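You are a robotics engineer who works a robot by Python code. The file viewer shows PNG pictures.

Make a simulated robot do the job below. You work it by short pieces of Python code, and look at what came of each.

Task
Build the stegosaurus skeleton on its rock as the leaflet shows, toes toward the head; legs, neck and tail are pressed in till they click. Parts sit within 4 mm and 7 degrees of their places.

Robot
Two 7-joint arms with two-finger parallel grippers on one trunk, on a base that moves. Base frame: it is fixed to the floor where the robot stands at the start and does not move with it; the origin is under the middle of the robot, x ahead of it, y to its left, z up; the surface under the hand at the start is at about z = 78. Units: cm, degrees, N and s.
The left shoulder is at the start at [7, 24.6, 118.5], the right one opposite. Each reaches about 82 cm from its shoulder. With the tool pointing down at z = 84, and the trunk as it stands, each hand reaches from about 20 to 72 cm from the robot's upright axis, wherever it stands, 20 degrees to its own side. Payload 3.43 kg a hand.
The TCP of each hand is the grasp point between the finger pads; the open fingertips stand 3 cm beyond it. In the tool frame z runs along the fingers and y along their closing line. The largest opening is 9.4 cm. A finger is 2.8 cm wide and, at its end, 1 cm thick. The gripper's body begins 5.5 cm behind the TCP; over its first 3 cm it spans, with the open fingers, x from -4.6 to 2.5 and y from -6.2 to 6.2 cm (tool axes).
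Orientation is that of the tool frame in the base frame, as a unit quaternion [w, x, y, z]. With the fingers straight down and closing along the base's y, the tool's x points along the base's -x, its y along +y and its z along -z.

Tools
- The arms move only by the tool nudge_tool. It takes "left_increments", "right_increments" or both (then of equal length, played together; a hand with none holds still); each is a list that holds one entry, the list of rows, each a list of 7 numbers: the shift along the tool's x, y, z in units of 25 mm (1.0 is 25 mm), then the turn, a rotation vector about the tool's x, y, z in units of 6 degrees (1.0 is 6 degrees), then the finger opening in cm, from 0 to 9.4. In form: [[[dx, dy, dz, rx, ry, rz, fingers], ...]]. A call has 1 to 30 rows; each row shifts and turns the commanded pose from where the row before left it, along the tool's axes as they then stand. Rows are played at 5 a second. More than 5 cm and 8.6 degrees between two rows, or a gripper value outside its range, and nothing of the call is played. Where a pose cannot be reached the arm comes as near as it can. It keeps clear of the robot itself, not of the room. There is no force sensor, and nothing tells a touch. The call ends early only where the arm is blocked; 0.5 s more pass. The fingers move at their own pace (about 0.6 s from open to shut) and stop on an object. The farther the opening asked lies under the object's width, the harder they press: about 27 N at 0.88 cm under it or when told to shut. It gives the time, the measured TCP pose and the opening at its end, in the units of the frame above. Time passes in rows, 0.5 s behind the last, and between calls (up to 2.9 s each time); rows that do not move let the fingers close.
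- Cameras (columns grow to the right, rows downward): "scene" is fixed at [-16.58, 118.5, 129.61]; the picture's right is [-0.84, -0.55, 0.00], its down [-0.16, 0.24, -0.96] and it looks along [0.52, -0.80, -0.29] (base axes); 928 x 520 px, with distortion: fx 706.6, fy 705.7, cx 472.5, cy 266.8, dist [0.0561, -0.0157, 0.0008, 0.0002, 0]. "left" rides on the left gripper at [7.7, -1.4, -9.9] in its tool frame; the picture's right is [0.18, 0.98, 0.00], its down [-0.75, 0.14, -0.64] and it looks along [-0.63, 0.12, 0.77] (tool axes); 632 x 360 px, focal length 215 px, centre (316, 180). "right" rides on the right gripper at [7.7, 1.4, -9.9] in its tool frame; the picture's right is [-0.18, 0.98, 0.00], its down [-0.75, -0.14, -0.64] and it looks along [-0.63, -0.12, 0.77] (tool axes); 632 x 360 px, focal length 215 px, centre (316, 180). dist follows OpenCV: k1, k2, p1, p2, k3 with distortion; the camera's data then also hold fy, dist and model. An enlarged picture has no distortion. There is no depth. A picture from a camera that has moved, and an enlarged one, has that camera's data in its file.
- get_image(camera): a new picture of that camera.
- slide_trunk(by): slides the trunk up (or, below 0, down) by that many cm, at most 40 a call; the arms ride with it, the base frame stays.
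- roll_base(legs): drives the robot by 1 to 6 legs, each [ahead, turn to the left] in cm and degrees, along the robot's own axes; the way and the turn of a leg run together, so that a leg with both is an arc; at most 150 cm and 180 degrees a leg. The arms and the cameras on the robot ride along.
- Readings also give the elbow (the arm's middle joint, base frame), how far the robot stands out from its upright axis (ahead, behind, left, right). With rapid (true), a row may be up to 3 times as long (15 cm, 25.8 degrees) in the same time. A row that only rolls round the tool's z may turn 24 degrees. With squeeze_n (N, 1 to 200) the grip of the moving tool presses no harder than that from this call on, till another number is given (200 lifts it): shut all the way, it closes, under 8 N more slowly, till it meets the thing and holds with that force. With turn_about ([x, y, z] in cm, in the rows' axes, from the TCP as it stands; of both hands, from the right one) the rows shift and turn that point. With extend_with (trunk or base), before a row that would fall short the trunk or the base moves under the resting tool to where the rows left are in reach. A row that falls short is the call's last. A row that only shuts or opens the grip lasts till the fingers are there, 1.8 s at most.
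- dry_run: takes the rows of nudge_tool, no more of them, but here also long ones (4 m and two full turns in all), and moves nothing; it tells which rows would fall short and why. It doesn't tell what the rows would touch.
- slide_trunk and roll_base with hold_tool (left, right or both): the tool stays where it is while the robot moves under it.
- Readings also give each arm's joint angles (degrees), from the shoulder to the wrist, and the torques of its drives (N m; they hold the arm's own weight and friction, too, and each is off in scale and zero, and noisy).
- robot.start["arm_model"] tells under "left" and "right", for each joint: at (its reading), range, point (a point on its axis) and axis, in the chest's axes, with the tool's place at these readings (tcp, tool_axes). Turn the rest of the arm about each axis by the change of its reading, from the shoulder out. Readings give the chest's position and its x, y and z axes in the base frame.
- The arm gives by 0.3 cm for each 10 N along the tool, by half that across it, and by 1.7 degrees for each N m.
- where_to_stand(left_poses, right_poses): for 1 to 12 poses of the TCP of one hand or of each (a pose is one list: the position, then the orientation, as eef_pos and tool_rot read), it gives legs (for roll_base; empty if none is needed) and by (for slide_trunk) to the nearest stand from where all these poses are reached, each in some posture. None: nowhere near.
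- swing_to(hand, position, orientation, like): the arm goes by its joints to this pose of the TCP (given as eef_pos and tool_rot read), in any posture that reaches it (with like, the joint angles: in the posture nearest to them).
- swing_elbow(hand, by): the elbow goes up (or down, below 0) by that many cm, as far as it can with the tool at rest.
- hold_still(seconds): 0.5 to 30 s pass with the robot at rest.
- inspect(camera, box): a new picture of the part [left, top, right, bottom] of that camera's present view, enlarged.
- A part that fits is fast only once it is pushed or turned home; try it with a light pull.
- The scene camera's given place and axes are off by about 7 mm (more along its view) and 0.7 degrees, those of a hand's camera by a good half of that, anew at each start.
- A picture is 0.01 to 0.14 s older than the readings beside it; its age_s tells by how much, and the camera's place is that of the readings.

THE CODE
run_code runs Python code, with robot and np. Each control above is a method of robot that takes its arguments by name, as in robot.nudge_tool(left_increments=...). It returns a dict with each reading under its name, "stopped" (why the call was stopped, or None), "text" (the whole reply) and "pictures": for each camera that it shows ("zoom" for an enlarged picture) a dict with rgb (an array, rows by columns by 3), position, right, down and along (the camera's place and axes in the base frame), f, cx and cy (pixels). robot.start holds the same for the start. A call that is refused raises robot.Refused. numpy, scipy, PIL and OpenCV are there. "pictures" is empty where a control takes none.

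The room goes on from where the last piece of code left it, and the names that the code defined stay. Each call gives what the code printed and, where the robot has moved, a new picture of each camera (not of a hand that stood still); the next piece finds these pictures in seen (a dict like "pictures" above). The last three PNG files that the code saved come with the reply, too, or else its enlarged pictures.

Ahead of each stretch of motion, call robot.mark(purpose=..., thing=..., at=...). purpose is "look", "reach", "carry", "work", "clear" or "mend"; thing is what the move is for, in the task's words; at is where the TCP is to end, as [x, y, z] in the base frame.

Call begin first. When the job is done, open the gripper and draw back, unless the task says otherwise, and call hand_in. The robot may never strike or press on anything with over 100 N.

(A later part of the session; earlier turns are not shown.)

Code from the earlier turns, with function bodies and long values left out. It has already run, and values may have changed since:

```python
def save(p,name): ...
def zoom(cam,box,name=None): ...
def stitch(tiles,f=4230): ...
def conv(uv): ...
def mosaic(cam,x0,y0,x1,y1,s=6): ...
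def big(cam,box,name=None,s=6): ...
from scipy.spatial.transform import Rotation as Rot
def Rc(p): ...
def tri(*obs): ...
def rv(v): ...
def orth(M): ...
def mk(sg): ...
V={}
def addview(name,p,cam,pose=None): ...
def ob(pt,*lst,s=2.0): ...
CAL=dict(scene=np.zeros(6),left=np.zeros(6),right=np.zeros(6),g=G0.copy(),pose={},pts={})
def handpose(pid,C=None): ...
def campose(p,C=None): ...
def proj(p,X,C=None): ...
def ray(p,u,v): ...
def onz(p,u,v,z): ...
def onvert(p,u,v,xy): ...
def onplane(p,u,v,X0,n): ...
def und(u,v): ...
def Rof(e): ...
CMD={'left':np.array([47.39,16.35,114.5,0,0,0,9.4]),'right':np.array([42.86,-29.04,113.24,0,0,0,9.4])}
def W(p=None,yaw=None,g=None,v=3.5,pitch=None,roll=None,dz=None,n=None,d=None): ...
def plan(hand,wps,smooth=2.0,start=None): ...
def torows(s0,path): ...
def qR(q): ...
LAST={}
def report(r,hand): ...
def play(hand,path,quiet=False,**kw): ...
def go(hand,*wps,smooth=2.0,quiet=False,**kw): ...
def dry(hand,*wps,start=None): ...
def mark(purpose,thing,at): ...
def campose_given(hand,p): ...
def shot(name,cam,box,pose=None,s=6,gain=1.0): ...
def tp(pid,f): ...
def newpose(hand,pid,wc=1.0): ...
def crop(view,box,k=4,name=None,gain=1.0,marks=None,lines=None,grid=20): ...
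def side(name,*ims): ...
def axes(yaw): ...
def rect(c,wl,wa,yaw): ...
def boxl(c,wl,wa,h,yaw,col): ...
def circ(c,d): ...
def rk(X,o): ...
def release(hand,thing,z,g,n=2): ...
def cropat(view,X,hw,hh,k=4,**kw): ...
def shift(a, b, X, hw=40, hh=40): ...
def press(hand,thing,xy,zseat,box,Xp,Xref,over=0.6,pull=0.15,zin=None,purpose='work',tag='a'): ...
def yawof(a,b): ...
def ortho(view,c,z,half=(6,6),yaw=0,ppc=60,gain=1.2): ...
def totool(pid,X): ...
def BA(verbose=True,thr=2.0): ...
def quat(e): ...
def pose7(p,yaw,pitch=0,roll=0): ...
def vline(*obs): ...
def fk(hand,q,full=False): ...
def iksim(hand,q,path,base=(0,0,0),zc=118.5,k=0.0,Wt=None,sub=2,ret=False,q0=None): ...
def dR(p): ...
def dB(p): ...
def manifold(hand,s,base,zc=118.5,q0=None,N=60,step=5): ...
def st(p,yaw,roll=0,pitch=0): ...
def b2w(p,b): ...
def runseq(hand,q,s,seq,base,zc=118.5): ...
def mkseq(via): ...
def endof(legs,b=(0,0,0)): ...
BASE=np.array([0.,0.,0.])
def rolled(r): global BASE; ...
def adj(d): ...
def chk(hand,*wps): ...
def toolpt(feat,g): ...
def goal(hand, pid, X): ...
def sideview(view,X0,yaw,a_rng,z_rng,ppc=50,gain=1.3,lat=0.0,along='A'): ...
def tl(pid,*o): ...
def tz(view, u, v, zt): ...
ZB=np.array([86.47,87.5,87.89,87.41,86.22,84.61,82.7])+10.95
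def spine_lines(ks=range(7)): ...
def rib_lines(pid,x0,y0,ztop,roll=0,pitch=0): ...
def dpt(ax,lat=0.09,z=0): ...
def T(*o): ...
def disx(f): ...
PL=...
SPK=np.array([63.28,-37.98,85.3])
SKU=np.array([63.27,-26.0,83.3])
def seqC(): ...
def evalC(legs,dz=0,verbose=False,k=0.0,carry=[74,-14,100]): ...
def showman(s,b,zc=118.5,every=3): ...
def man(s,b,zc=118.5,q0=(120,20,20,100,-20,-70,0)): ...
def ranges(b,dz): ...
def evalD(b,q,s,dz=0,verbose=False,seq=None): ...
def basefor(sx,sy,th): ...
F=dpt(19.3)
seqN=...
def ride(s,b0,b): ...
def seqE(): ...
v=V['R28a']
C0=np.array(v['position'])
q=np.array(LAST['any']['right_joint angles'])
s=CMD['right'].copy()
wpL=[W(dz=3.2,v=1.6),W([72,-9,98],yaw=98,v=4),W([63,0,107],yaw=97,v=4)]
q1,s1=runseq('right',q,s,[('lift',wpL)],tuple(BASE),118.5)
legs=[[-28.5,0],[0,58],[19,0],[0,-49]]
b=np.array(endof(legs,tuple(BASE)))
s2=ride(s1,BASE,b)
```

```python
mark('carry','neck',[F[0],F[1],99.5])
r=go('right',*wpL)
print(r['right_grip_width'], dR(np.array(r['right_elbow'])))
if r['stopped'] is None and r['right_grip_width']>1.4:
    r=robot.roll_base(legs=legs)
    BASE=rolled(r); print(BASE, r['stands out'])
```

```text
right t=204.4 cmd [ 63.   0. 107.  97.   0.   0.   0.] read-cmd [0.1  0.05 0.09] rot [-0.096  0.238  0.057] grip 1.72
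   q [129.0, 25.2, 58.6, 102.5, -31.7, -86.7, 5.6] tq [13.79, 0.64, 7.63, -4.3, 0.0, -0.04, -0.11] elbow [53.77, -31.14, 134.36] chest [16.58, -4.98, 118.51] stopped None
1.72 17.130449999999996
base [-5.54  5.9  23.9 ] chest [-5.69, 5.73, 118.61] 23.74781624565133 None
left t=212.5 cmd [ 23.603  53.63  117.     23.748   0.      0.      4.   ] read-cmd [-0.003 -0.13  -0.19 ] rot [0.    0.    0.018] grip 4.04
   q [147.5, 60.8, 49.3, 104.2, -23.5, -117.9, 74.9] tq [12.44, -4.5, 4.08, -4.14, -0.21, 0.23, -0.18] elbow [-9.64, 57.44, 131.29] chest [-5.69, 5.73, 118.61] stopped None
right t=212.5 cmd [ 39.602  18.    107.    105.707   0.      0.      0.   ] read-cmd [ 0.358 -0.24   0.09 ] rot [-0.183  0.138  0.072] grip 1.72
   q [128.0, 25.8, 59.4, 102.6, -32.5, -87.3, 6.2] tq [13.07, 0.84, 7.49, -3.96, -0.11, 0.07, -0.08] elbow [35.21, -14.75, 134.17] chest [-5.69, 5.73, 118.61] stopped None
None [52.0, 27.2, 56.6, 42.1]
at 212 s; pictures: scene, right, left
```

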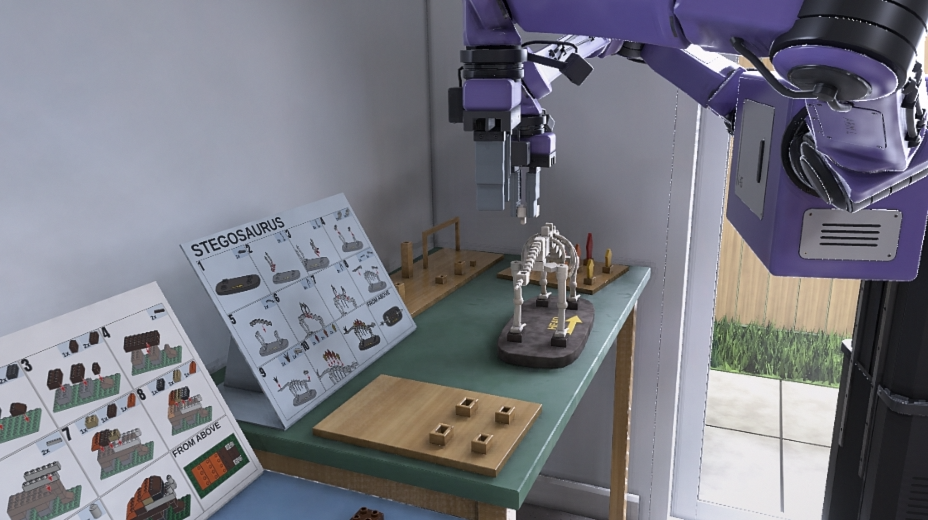

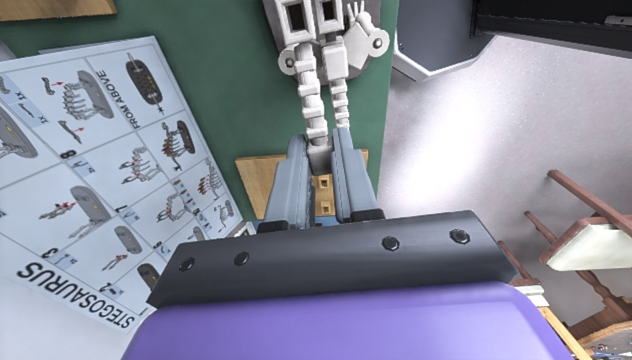

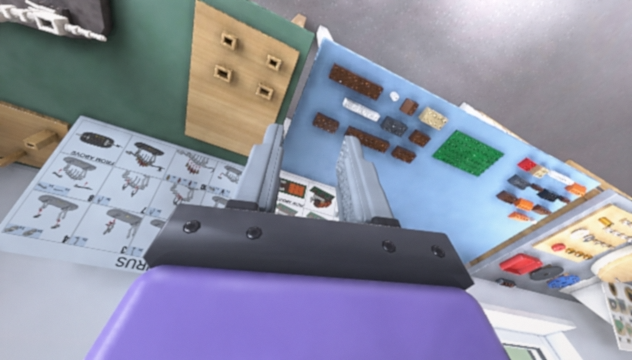

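```python
BASE=np.array([-5.615,5.815,23.748])
newpose('right','R31')
shot('R31a','right',[250,0,400,170],pose='R31')
shot('S55a','scene',[480,100,634,300])
```

```text
R31 cam-cmd [ 0.159 -0.319  0.011] read-cmd [ 0.358 -0.24   0.09 ] rot [-0.206  0.134  0.072]
R31a (1030, 910, 3)
S55a (1204, 939, 3)
at 212 s; pictures: R31a.png, S55a.png
```

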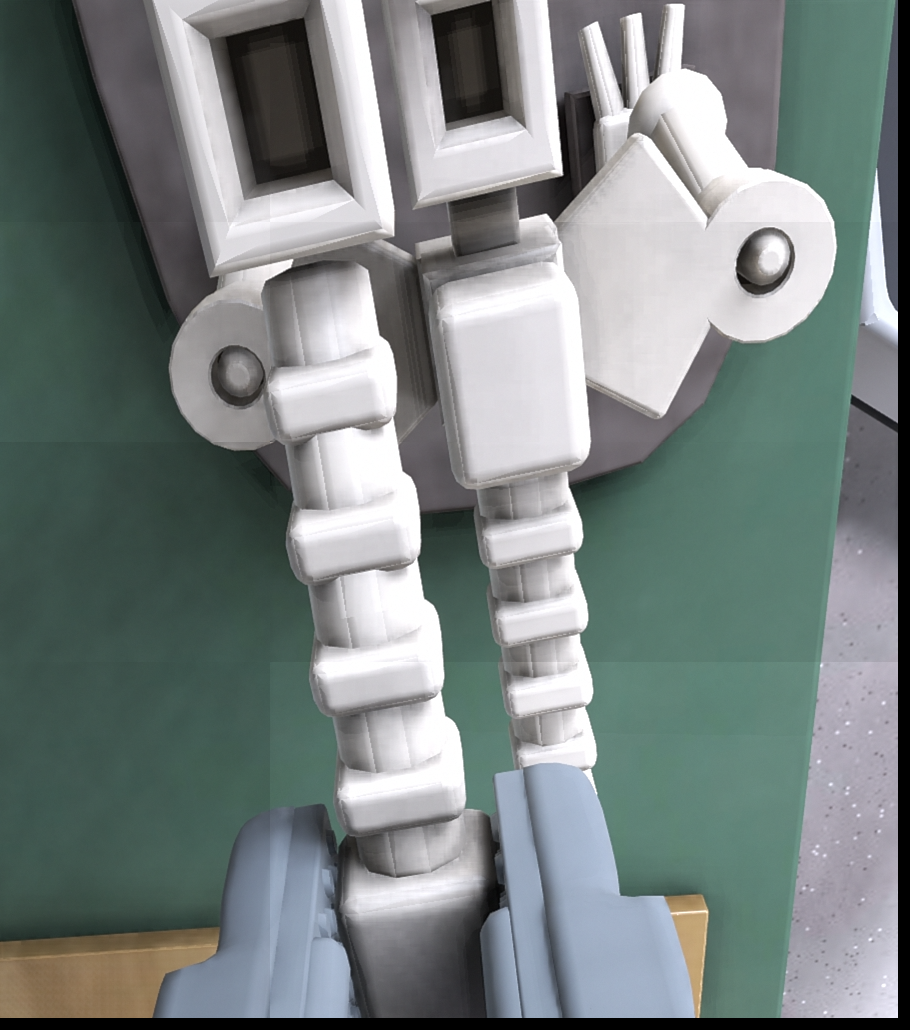

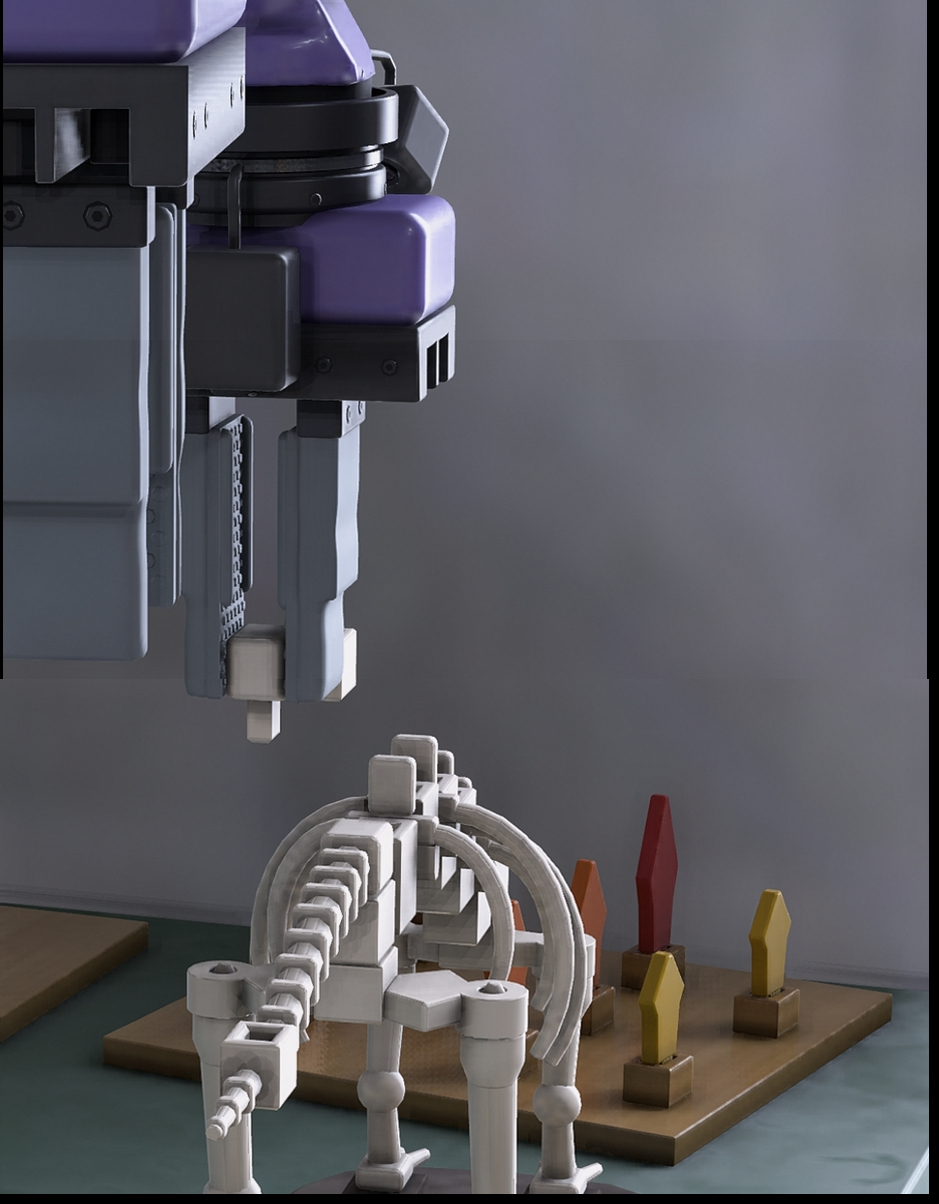

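```python
ob('pHN',('R31a',766,259),('S55a',494,987)); ob('pHF',('R31a',237,373),('S55a',221,966))
ob('T:R31:b3',('S55a',324,365)); ob('T:R31:b4',('S55a',390,367))
BA(verbose=False);P=CAL['pts']; t,Rm=handpose('R31'); print(t-CMD['right'][:3], yawof(Rm) if False else '')
print(np.degrees(Rot.from_matrix(Rof(CMD['right'][3:6]).T@Rm).as_rotvec()))
Fp=np.array([44.43,-5.19,93.65])
g=goal('right','R31',[Fp[0],Fp[1],98.95]); print(g)
mark('carry','neck',[g[0],g[1],96.9])
wp=[W(dpt(14,z=106),yaw=105.96,v=4.2),W([g[0],g[1],102.5],v=3),W(g,v=1.6)]
chk('right',*wp)
r=go('right',*wp)
newpose('right','R32')
shot('R32a','right',[230,0,410,190],pose='R32')
shot('S56a','scene',[480,130,634,300])
```

```text
out ('L11b', 'pFN', 208, 94, 2.0) [0.259 4.125]
  out ('L11b', 'pFF', 366, 424, 2.0) [0.721 4.374]
  out ('R2b', 'pHN', 608, 290, 2.0) [-0.31  -4.392]
  out ('R9a', 'd3', 406, 524, 2.0) [ 1.643 -3.994]
[ 0.183 -0.249  0.076] 
[-0.182  0.173 -0.083]
[44.247 -4.941 98.874]
   path [134.  72.  42. 124. -55. -93.  -8.] minmargin [ 31.  51.  88.  20. 109.  66. 164.] elbow [ 30. -35. 125.] wall 17.7 zmin 125.0 err 0.0
right t=215.1 cmd [ 44.247  -4.941  98.874 105.96    0.      0.      0.   ] read-cmd [ 0.293 -0.309 -0.034] rot [-0.183  0.138 -0.181] grip 1.72
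   q [132.9, 71.9, 42.1, 123.7, -55.1, -93.5, -8.3] tq [9.1, -4.65, 8.09, -0.78, -0.03, 0.01, -0.09] elbow [30.34, -35.0, 124.32] chest [-5.41, 5.63, 118.73] stopped None
R32 cam-cmd [ 0.216 -0.369  0.074] read-cmd [ 0.293 -0.309 -0.034] rot [-0.152  0.223 -0.155]
R32a (1150, 1090, 3)
S56a (1025, 938, 3)
at 215 s; pictures: scene, right, R32a.png, S56a.png
```

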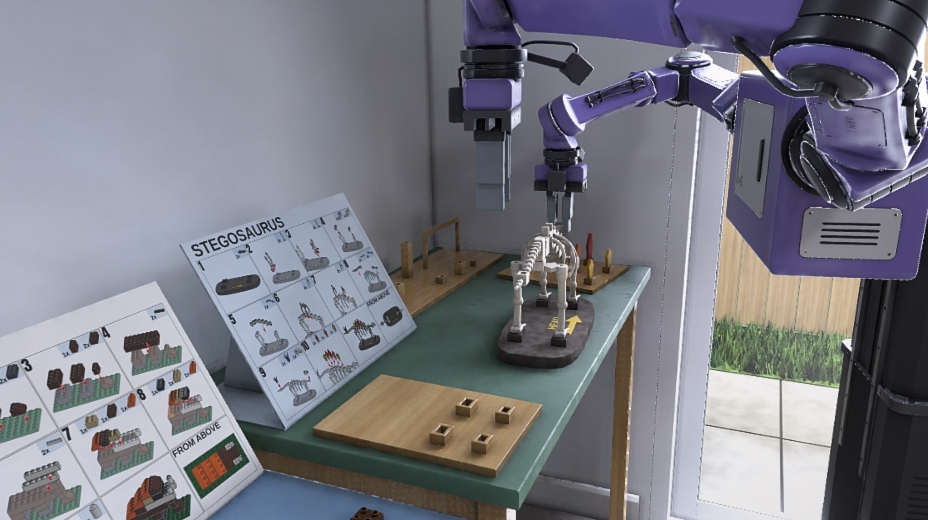

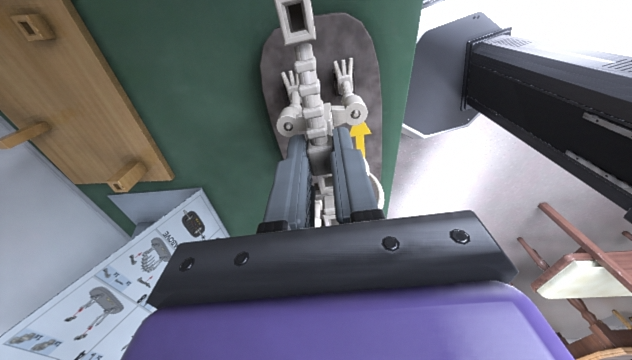

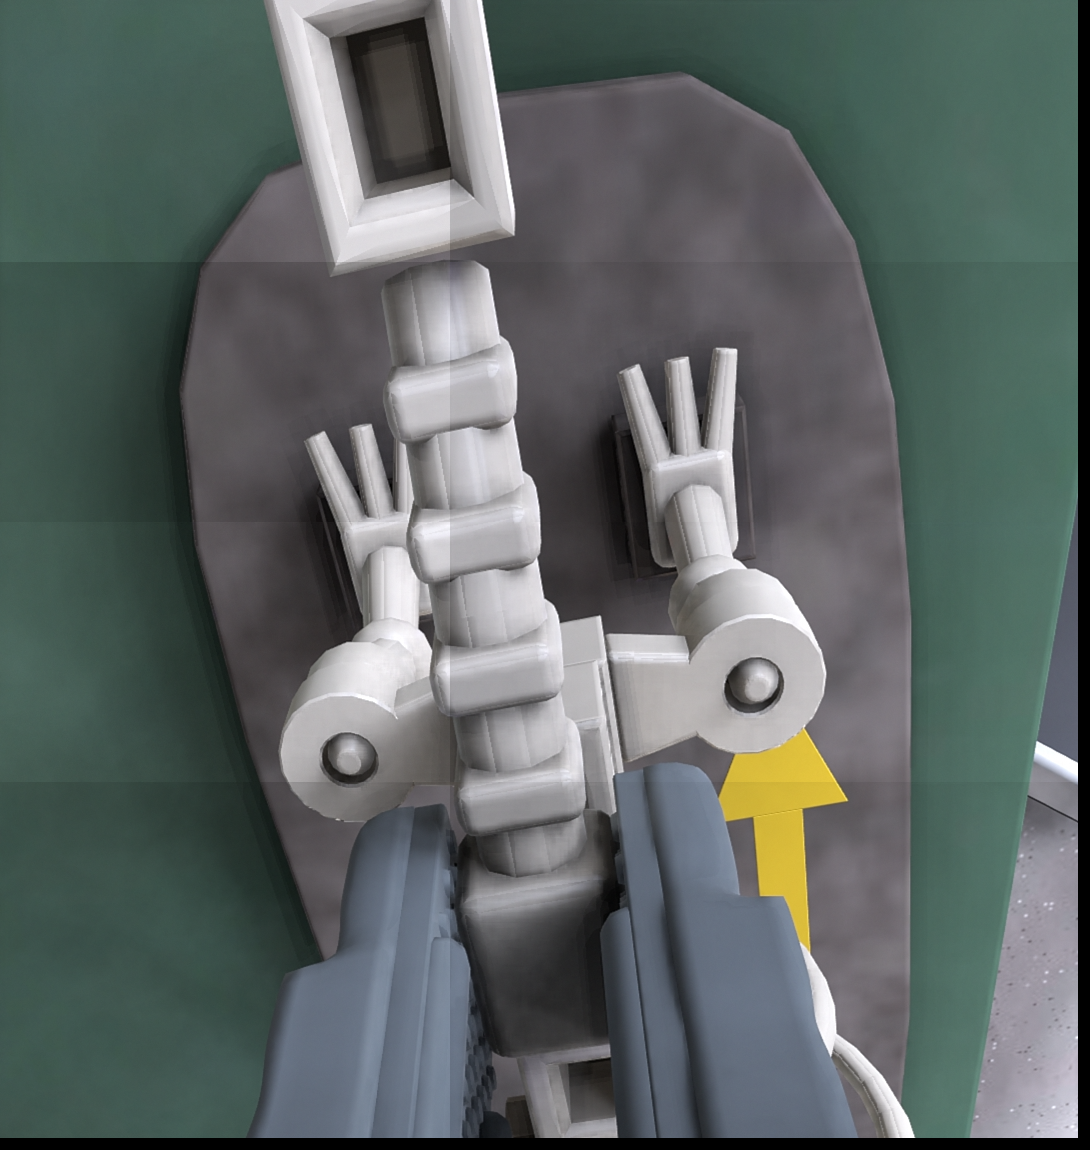

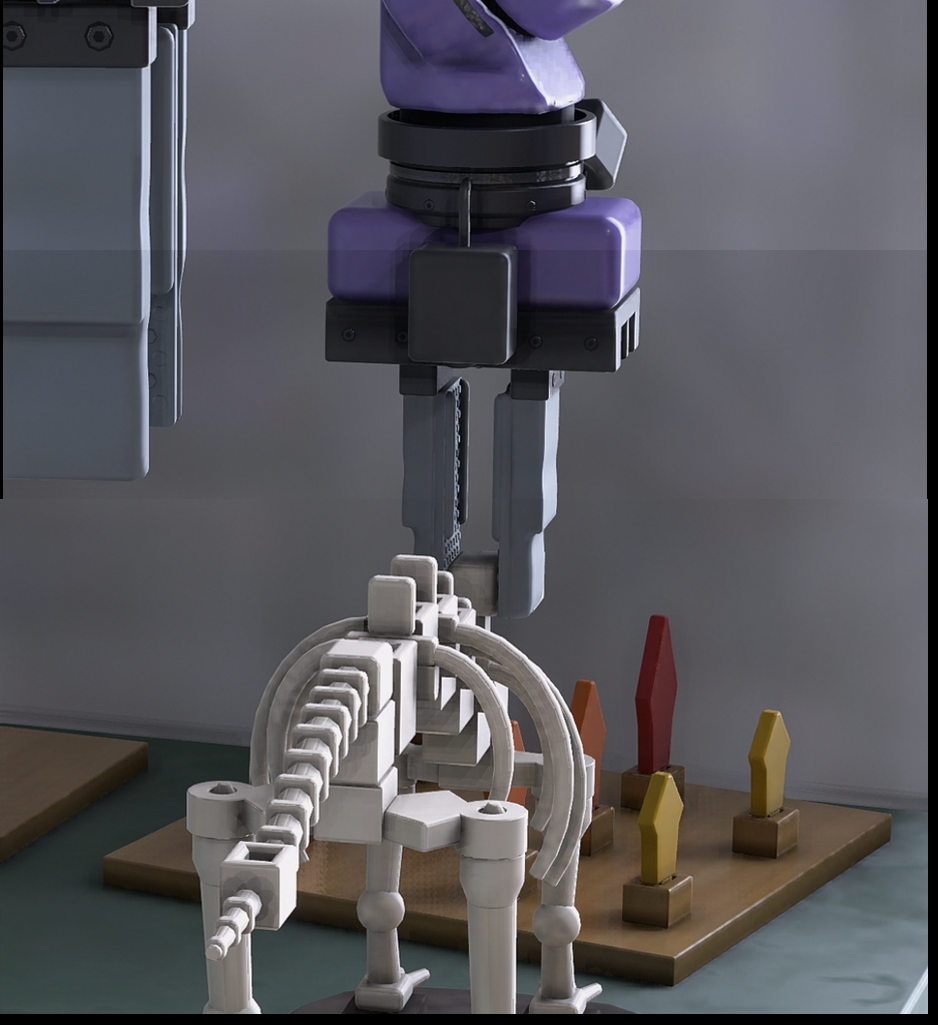

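```python
ob('pFN',('R32a',755,683)); ob('pFF',('R32a',348,756)); ob('aR',('R32a',848,800))
for k,uv in zip(['b1','b2','b3','b4'],[(348,334),(402,337),(535,341),(591,344)]): ob('T:R32:'+k,('S56a',)+uv)
BA(verbose=False);P=CAL['pts']; t,Rm=handpose('R32'); print(t,t-CMD['right'][:3])
print('dF',totool('R32',P['dF']),'Fp',totool('R32',Fp),'shS',totool('R32',P['shS']))
print('pins',totool('R32',P['pFN']),totool('R32',P['pFF']))
crop('R32a',[540,590,680,830],k=5,name='c1')
crop('R32a',[480,1020,640,1140],k=5,name='c2')
crop('S56a',[430,540,560,700],k=6,name='c3')
```

```text
out ('L11b', 'pFN', 208, 94, 2.0) [0.415 4.387]
  out ('L11b', 'pFF', 366, 424, 2.0) [0.549 4.021]
  out ('R2b', 'pHN', 608, 290, 2.0) [-0.315 -4.345]
  out ('R9a', 'd3', 406, 524, 2.0) [ 1.631 -4.035]
[44.449 -5.181 98.911] [ 0.202 -0.239  0.037]
dF [ 0.008 -0.018  5.261] Fp [-0.006 -0.003  5.261] shS [-0.093  0.075  7.273]
pins [-0.054  3.07   7.902] [-0.093 -2.951  7.865]
at 215 s; pictures: c1.png, c2.png, c3.png
```

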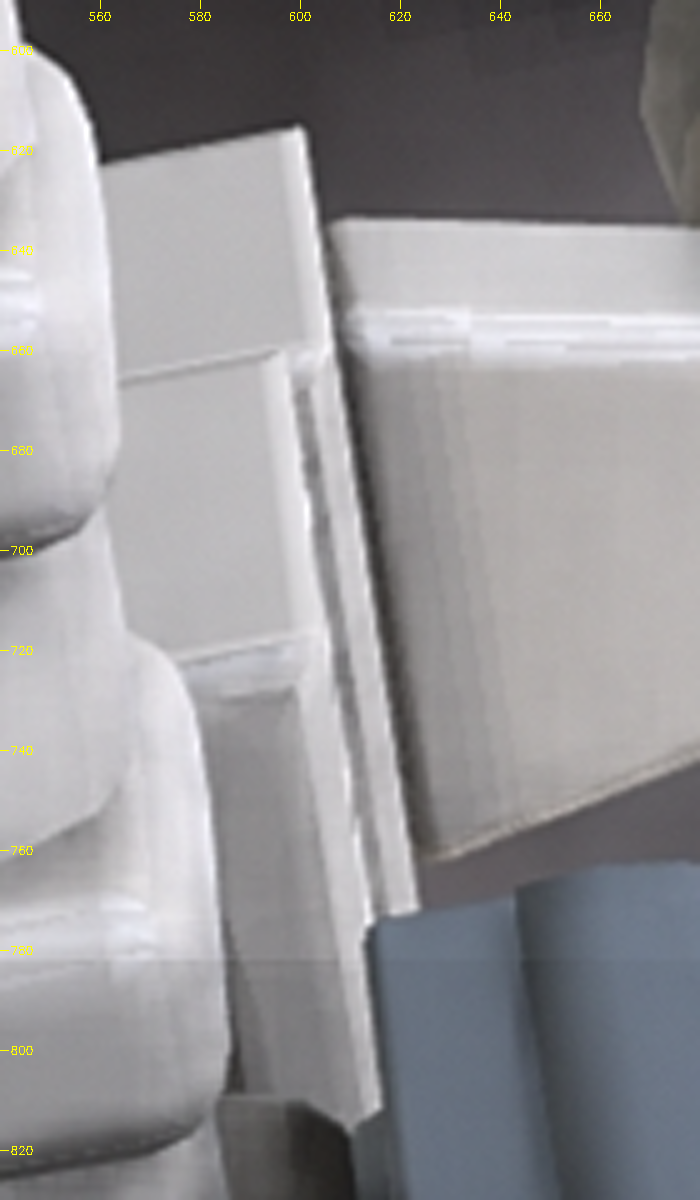

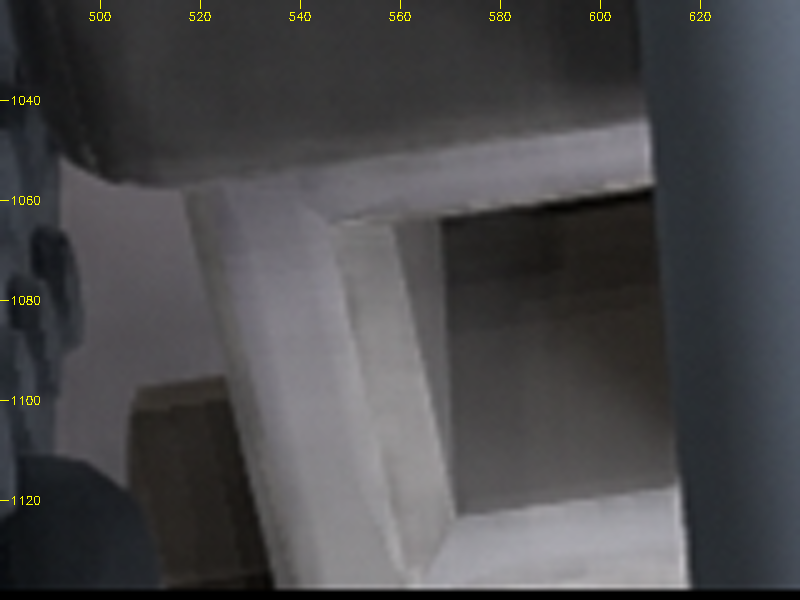

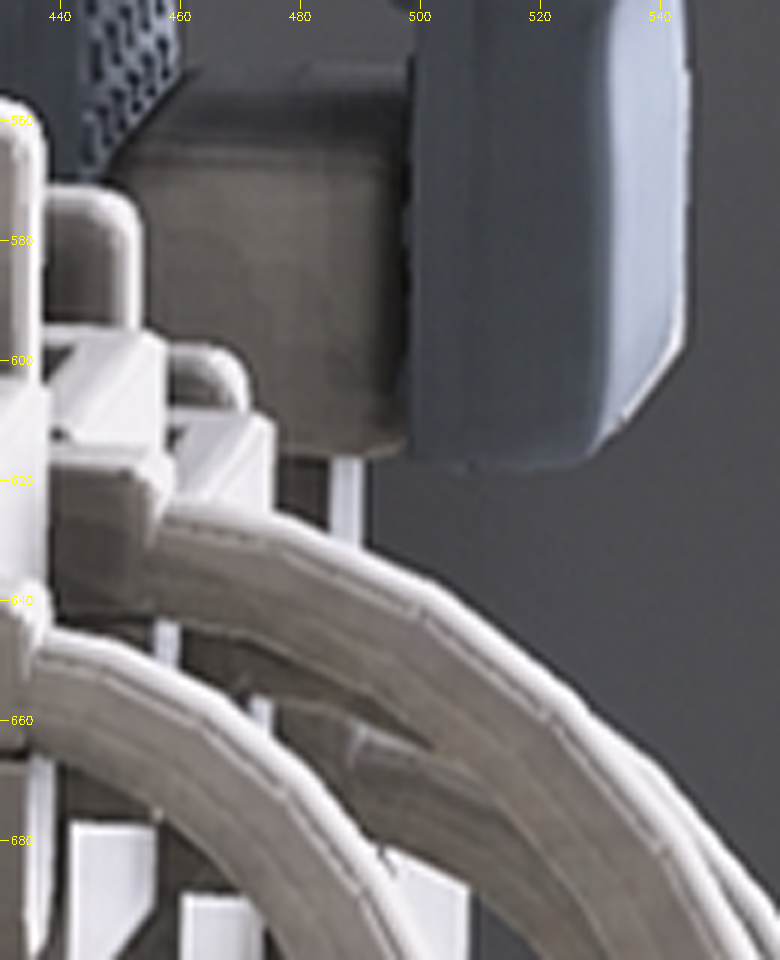

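```python
print('F corner',totool('R32',onz(V['R32a'],604,715,93.62)))
print('F side',totool('R32',onz(V['R32a'],615,808,93.62)))
print('girdle top corner',totool('R32',onz(V['R32a'],606,658,91.65)), totool('R32',onz(V['R32a'],597,659,91.65)))
print('d5 chamfer',totool('R32',onz(V['R32a'],545,1064,95.56)),totool('R32',onz(V['R32a'],563,1137,95.56)))
# root block top rear edge, compare with the tail's (R26a)
print('neck rear top',tz('R32a',550,1052,1.55),'front top',tz('R32a',535,905,1.55))
print('tail rear top',tz('R26a',345,925,1.5),'front top',tz('R26a',330,762,1.5))
print('neck end',tz('R32a',332,277,2.92),tz('R32a',515,236,2.92))
```

```text
F corner [1.032 0.909 5.297]
F side [-0.247  0.869  5.294]
girdle top corner [0.943 1.024 7.267] [0.952 0.903 7.267]
d5 chamfer [-2.715 -0.507  3.344] [-4.031 -0.484  3.341]
neck rear top [-1.114 -0.201  1.55 ] front top [ 0.816 -0.028  1.55 ]
tail rear top [-0.986 -0.124  1.5  ] front top [1.105 0.074 1.5  ]
neck end [ 6.382 -0.761  2.92 ] [6.384 0.81  2.92 ]
at 215 s; pictures: none, as the robot has not moved
```

```python
xy=CMD['right'][:2]-0.06*Rm[:2,0]
zs=96.9
mark('work','neck',[xy[0],xy[1],zs])
r=go('right',W([xy[0],xy[1],98.3],v=0.8),W([xy[0],xy[1],zs+0.2],v=0.6),W([xy[0],xy[1],zs-0.6],v=0.4),W(n=1),smooth=1)
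newpose('right','R33')
shot('S57a','scene',[480,130,634,300])
shot('R33a','right',[230,0,410,190],pose='R33')
for k in ['b1','b4']: pass
print(shift('S56a','S57a',P['pHN'],25,25))
```

```text
right t=216.7 cmd [ 44.231  -4.884  96.3   105.96    0.      0.      0.   ] read-cmd [ 0.259 -0.186  0.31 ] rot [ 0.069  0.091 -0.112] grip 1.72
   q [130.0, 71.0, 41.1, 123.4, -59.0, -89.1, -9.5] tq [6.08, -4.64, 5.14, -1.14, -0.18, 0.02, -0.07] elbow [30.61, -34.34, 124.19] chest [-5.6, 5.6, 118.72] stopped None
R33 cam-cmd [ 0.26  -0.291  0.422] read-cmd [ 0.259 -0.186  0.31 ] rot [-0.002  0.135 -0.068]
S57a (1025, 938, 3)
R33a (1150, 1090, 3)
[ 0.008 -0.007  0.999]
at 217 s; pictures: scene, right, S57a.png, R33a.png
```

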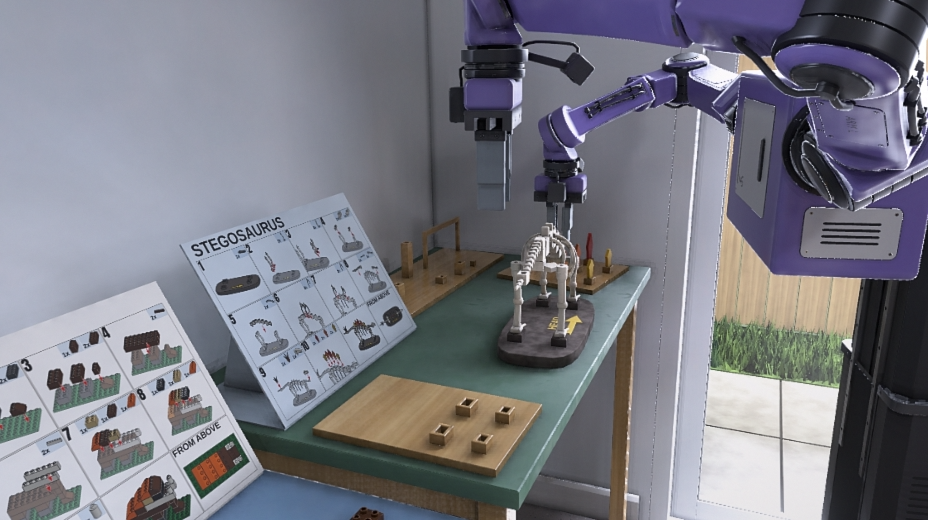

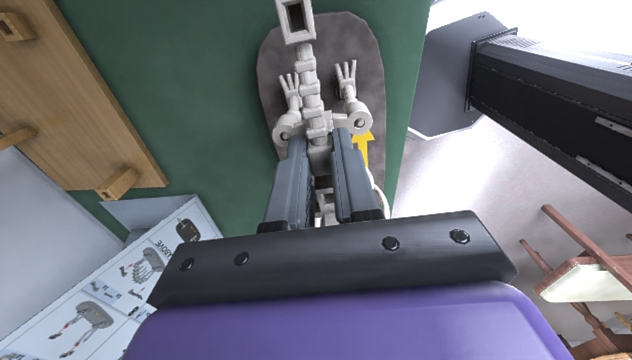

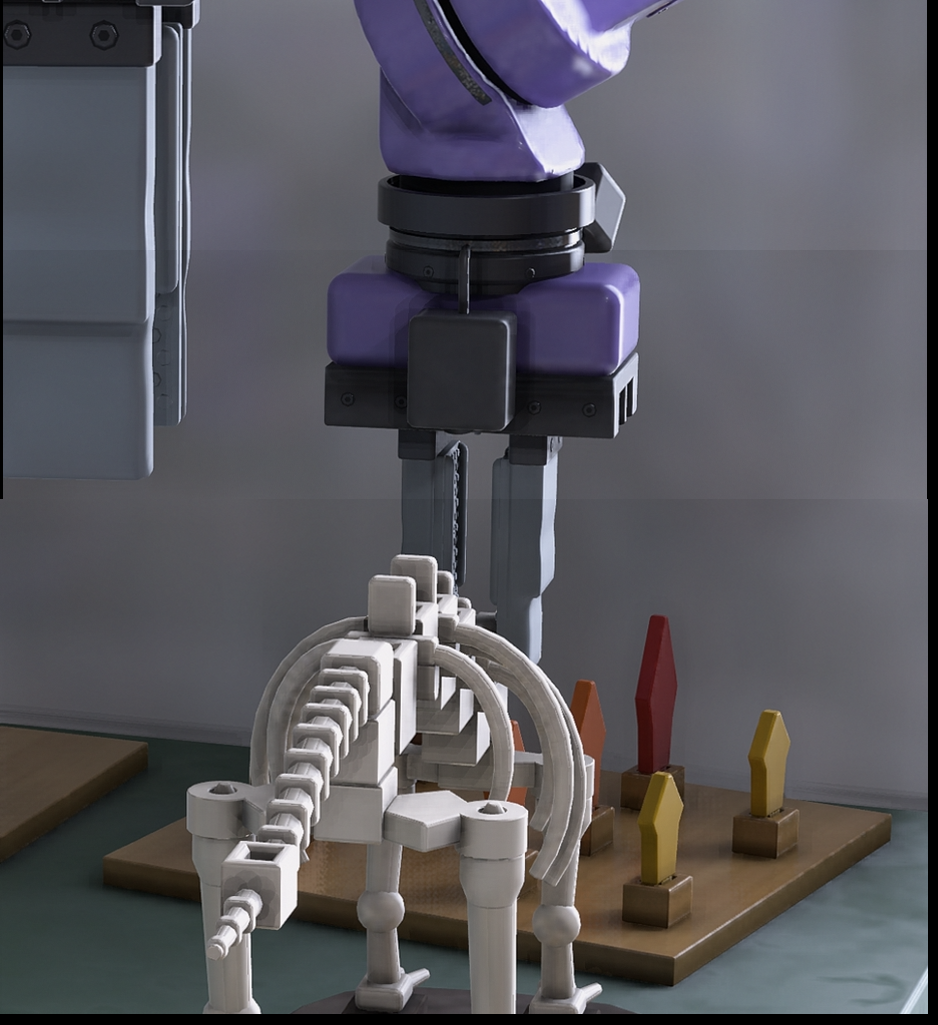

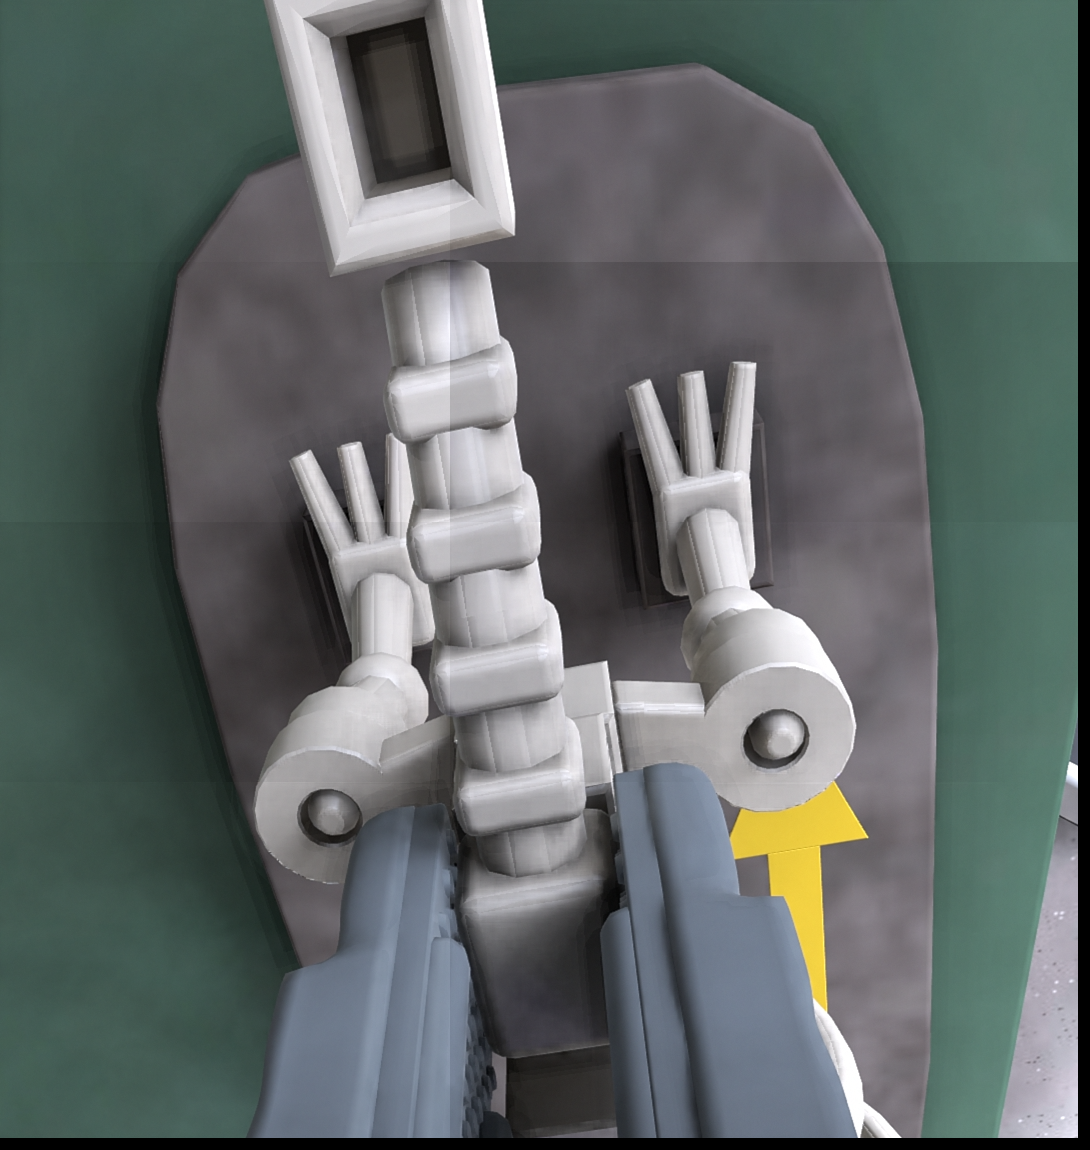

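```python
for k,uv in zip(['b1','b2','b3','b4'],[(348,399),(402,402),(534,407),(590,409)]): ob('T:R33:'+k,('S57a',)+uv)
ob('pFN',('R33a',780,736)); ob('pFF',('R33a',333,815)); ob('aR',('R33a',868,837))
BA(verbose=False);P=CAL['pts']; t,Rm=handpose('R33'); print(t)
print(T(('R32a',604,715),('R33a',610,786)), T(('R32a',600,615),('R33a',607,661)))
r=go('right',W([xy[0],xy[1],96.05],v=0.3),W(n=1),smooth=1)
shot('S58a','scene',[480,130,634,300])
shot('R34a','right',[230,0,410,190])
Xb=t+Rm@np.array([-2.5,3.3,-6.5])
print('hand',shift('S57a','S58a',Xb,40,18),'ref',shift('S57a','S58a',P['pHN'],25,25))
crop('R33a',[540,640,680,860],k=4,name='c1')
crop('R34a',[540,640,680,860],k=4,name='c2')
```

```text
out ('L11b', 'pFN', 208, 94, 2.0) [0.568 4.338]
  out ('R2b', 'pHN', 608, 290, 2.0) [-0.313 -4.337]
  out ('R9a', 'd3', 406, 524, 2.0) [ 1.631 -4.058]
  out ('R13a', 'pFF', 123, 35, 2.0) [ 1.349 -4.376]
[44.413 -5.045 96.793]
(array([43.91, -6.64, 94.08]), array([0.02, 0.02])) (array([43.69, -6.36, 89.96]), array([0.01, 0.01]))
right t=217.3 cmd [ 44.231  -4.884  96.05  105.96    0.      0.      0.   ] read-cmd [ 0.259 -0.176  0.55 ] rot [ 0.     0.    -0.112] grip 1.72
   q [130.0, 71.0, 41.1, 123.2, -59.1, -89.0, -9.7] tq [4.86, -4.76, 3.83, -1.07, -0.33, 0.14, -0.11] elbow [30.61, -34.34, 124.19] chest [-5.56, 5.68, 118.84] stopped None
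S58a (1025, 938, 3)
R34a (1150, 1090, 3)
hand [0.077 0.11  0.967] ref [0.019 0.008 0.999]
at 217 s; pictures: scene, R34a.png, c1.png, c2.png
```

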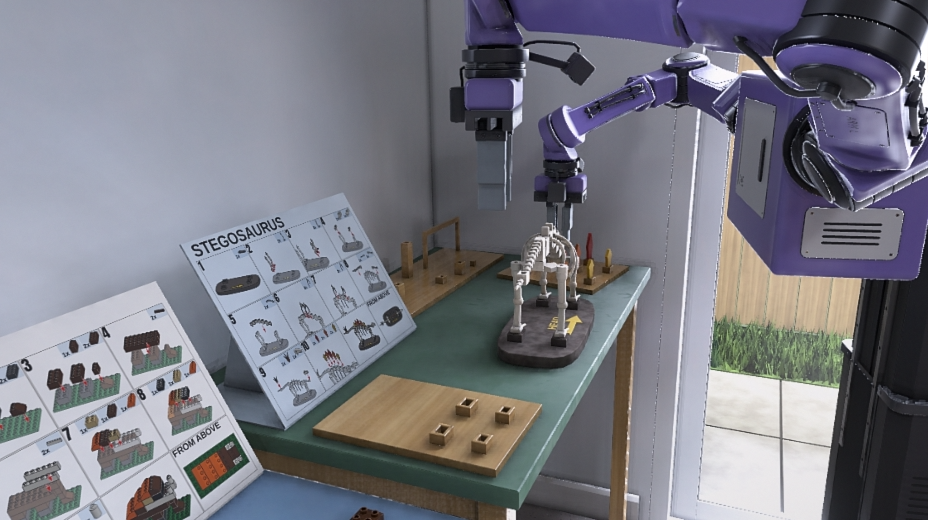

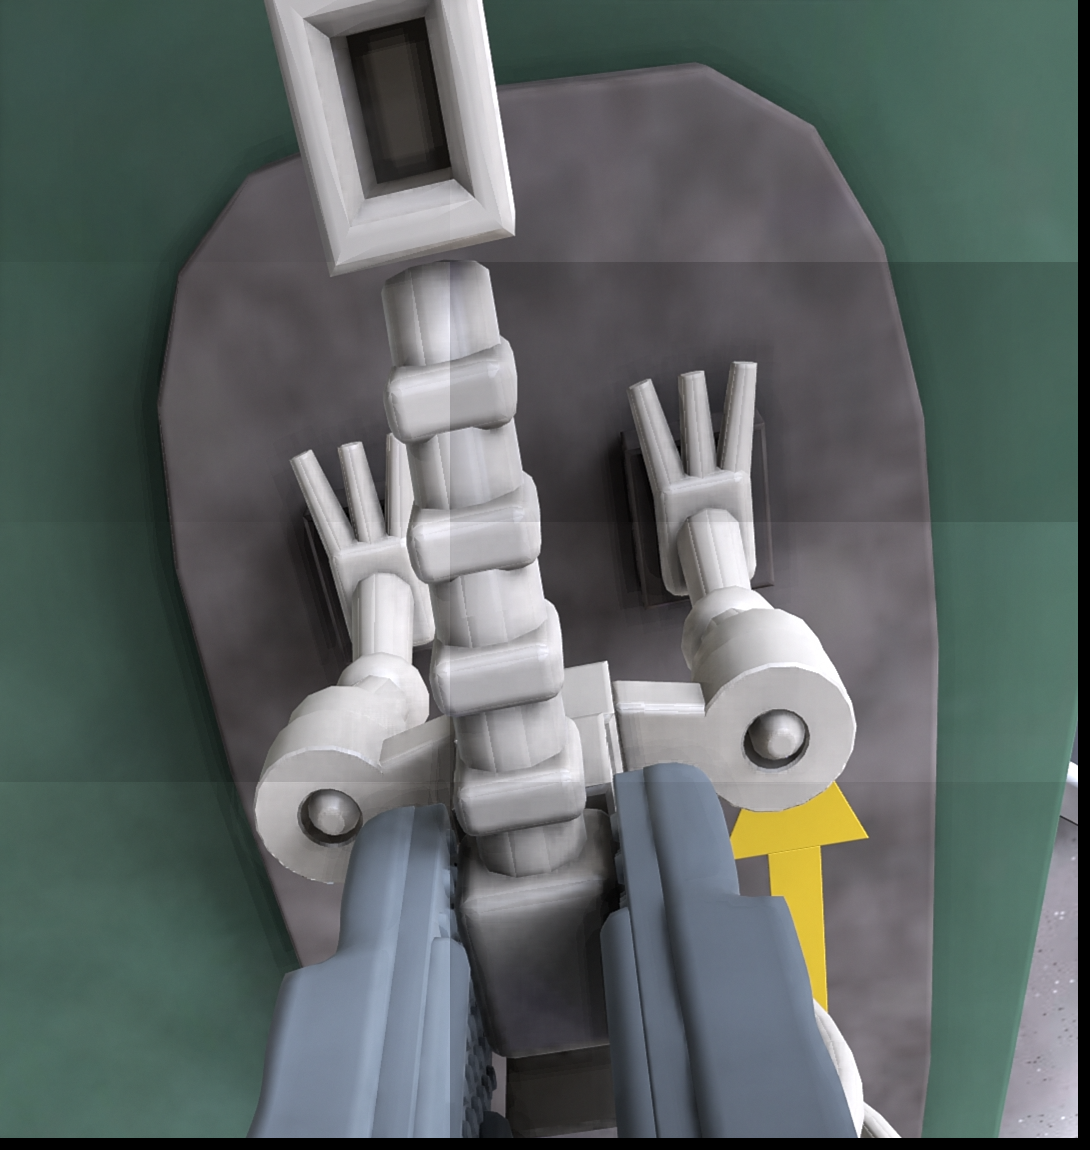

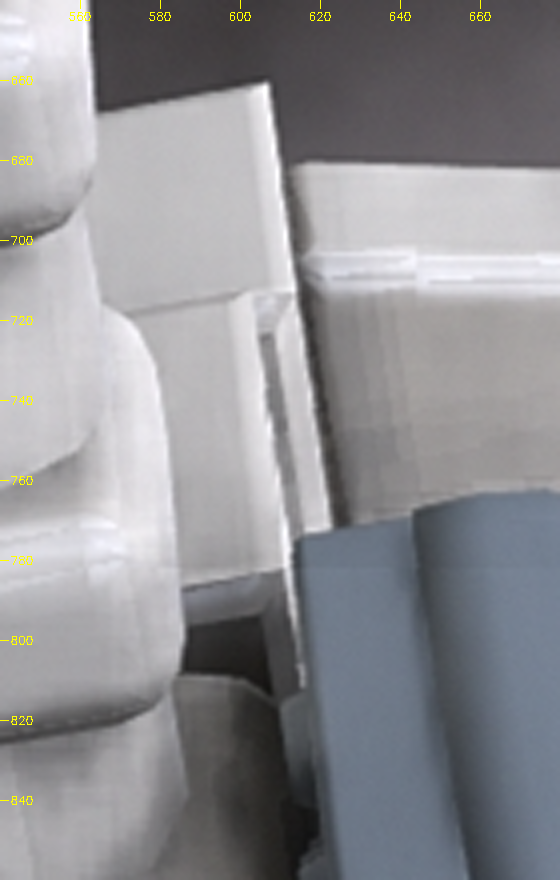

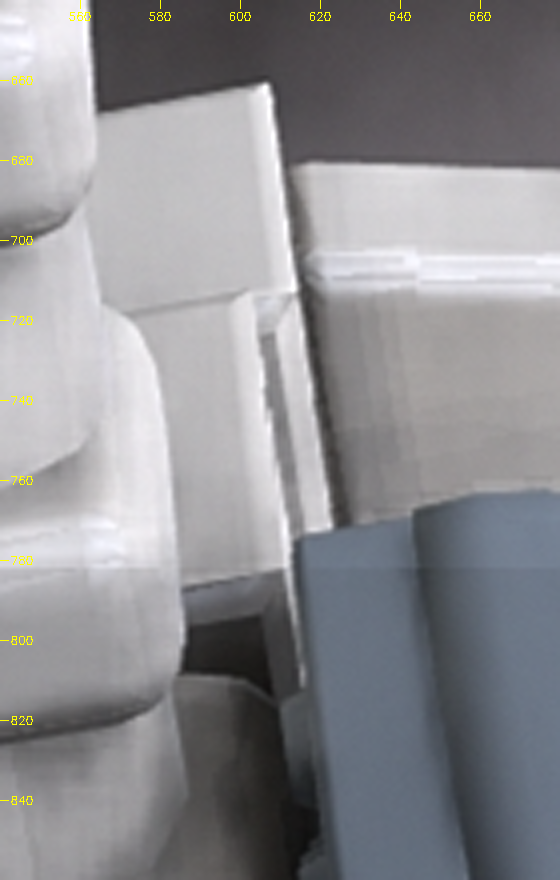

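```python
r=go('right',W([xy[0],xy[1],96.9],v=0.9),smooth=1)
shot('S59a','scene',[480,130,634,300])
shot('R35a','right',[230,0,410,190])
print('hand',shift('S58a','S59a',Xb,40,18),'ref',shift('S58a','S59a',P['pHN'],25,25))
crop('R35a',[540,640,680,860],k=4,name='c1')
crop('S58a',[400,590,620,830],k=4,name='c2')
crop('S59a',[400,590,620,830],k=4,name='c3')
```

```text
right t=218.3 cmd [ 44.231  -4.884  96.9   105.96    0.      0.      0.   ] read-cmd [ 0.259 -0.256 -0.03 ] rot [-0.344  0.116 -0.021] grip 1.72
   q [130.6, 70.9, 40.9, 123.4, -58.5, -89.8, -9.2] tq [10.67, -4.75, 8.96, -1.32, 0.01, -0.06, -0.02] elbow [30.71, -34.21, 124.4] chest [-5.44, 5.67, 118.72] stopped None
S59a (1025, 938, 3)
R35a (1150, 1090, 3)
hand [-1.712 -5.271  0.943] ref [-0.421 -0.789  0.982]
at 218 s; pictures: scene, c1.png, c2.png, c3.png
```

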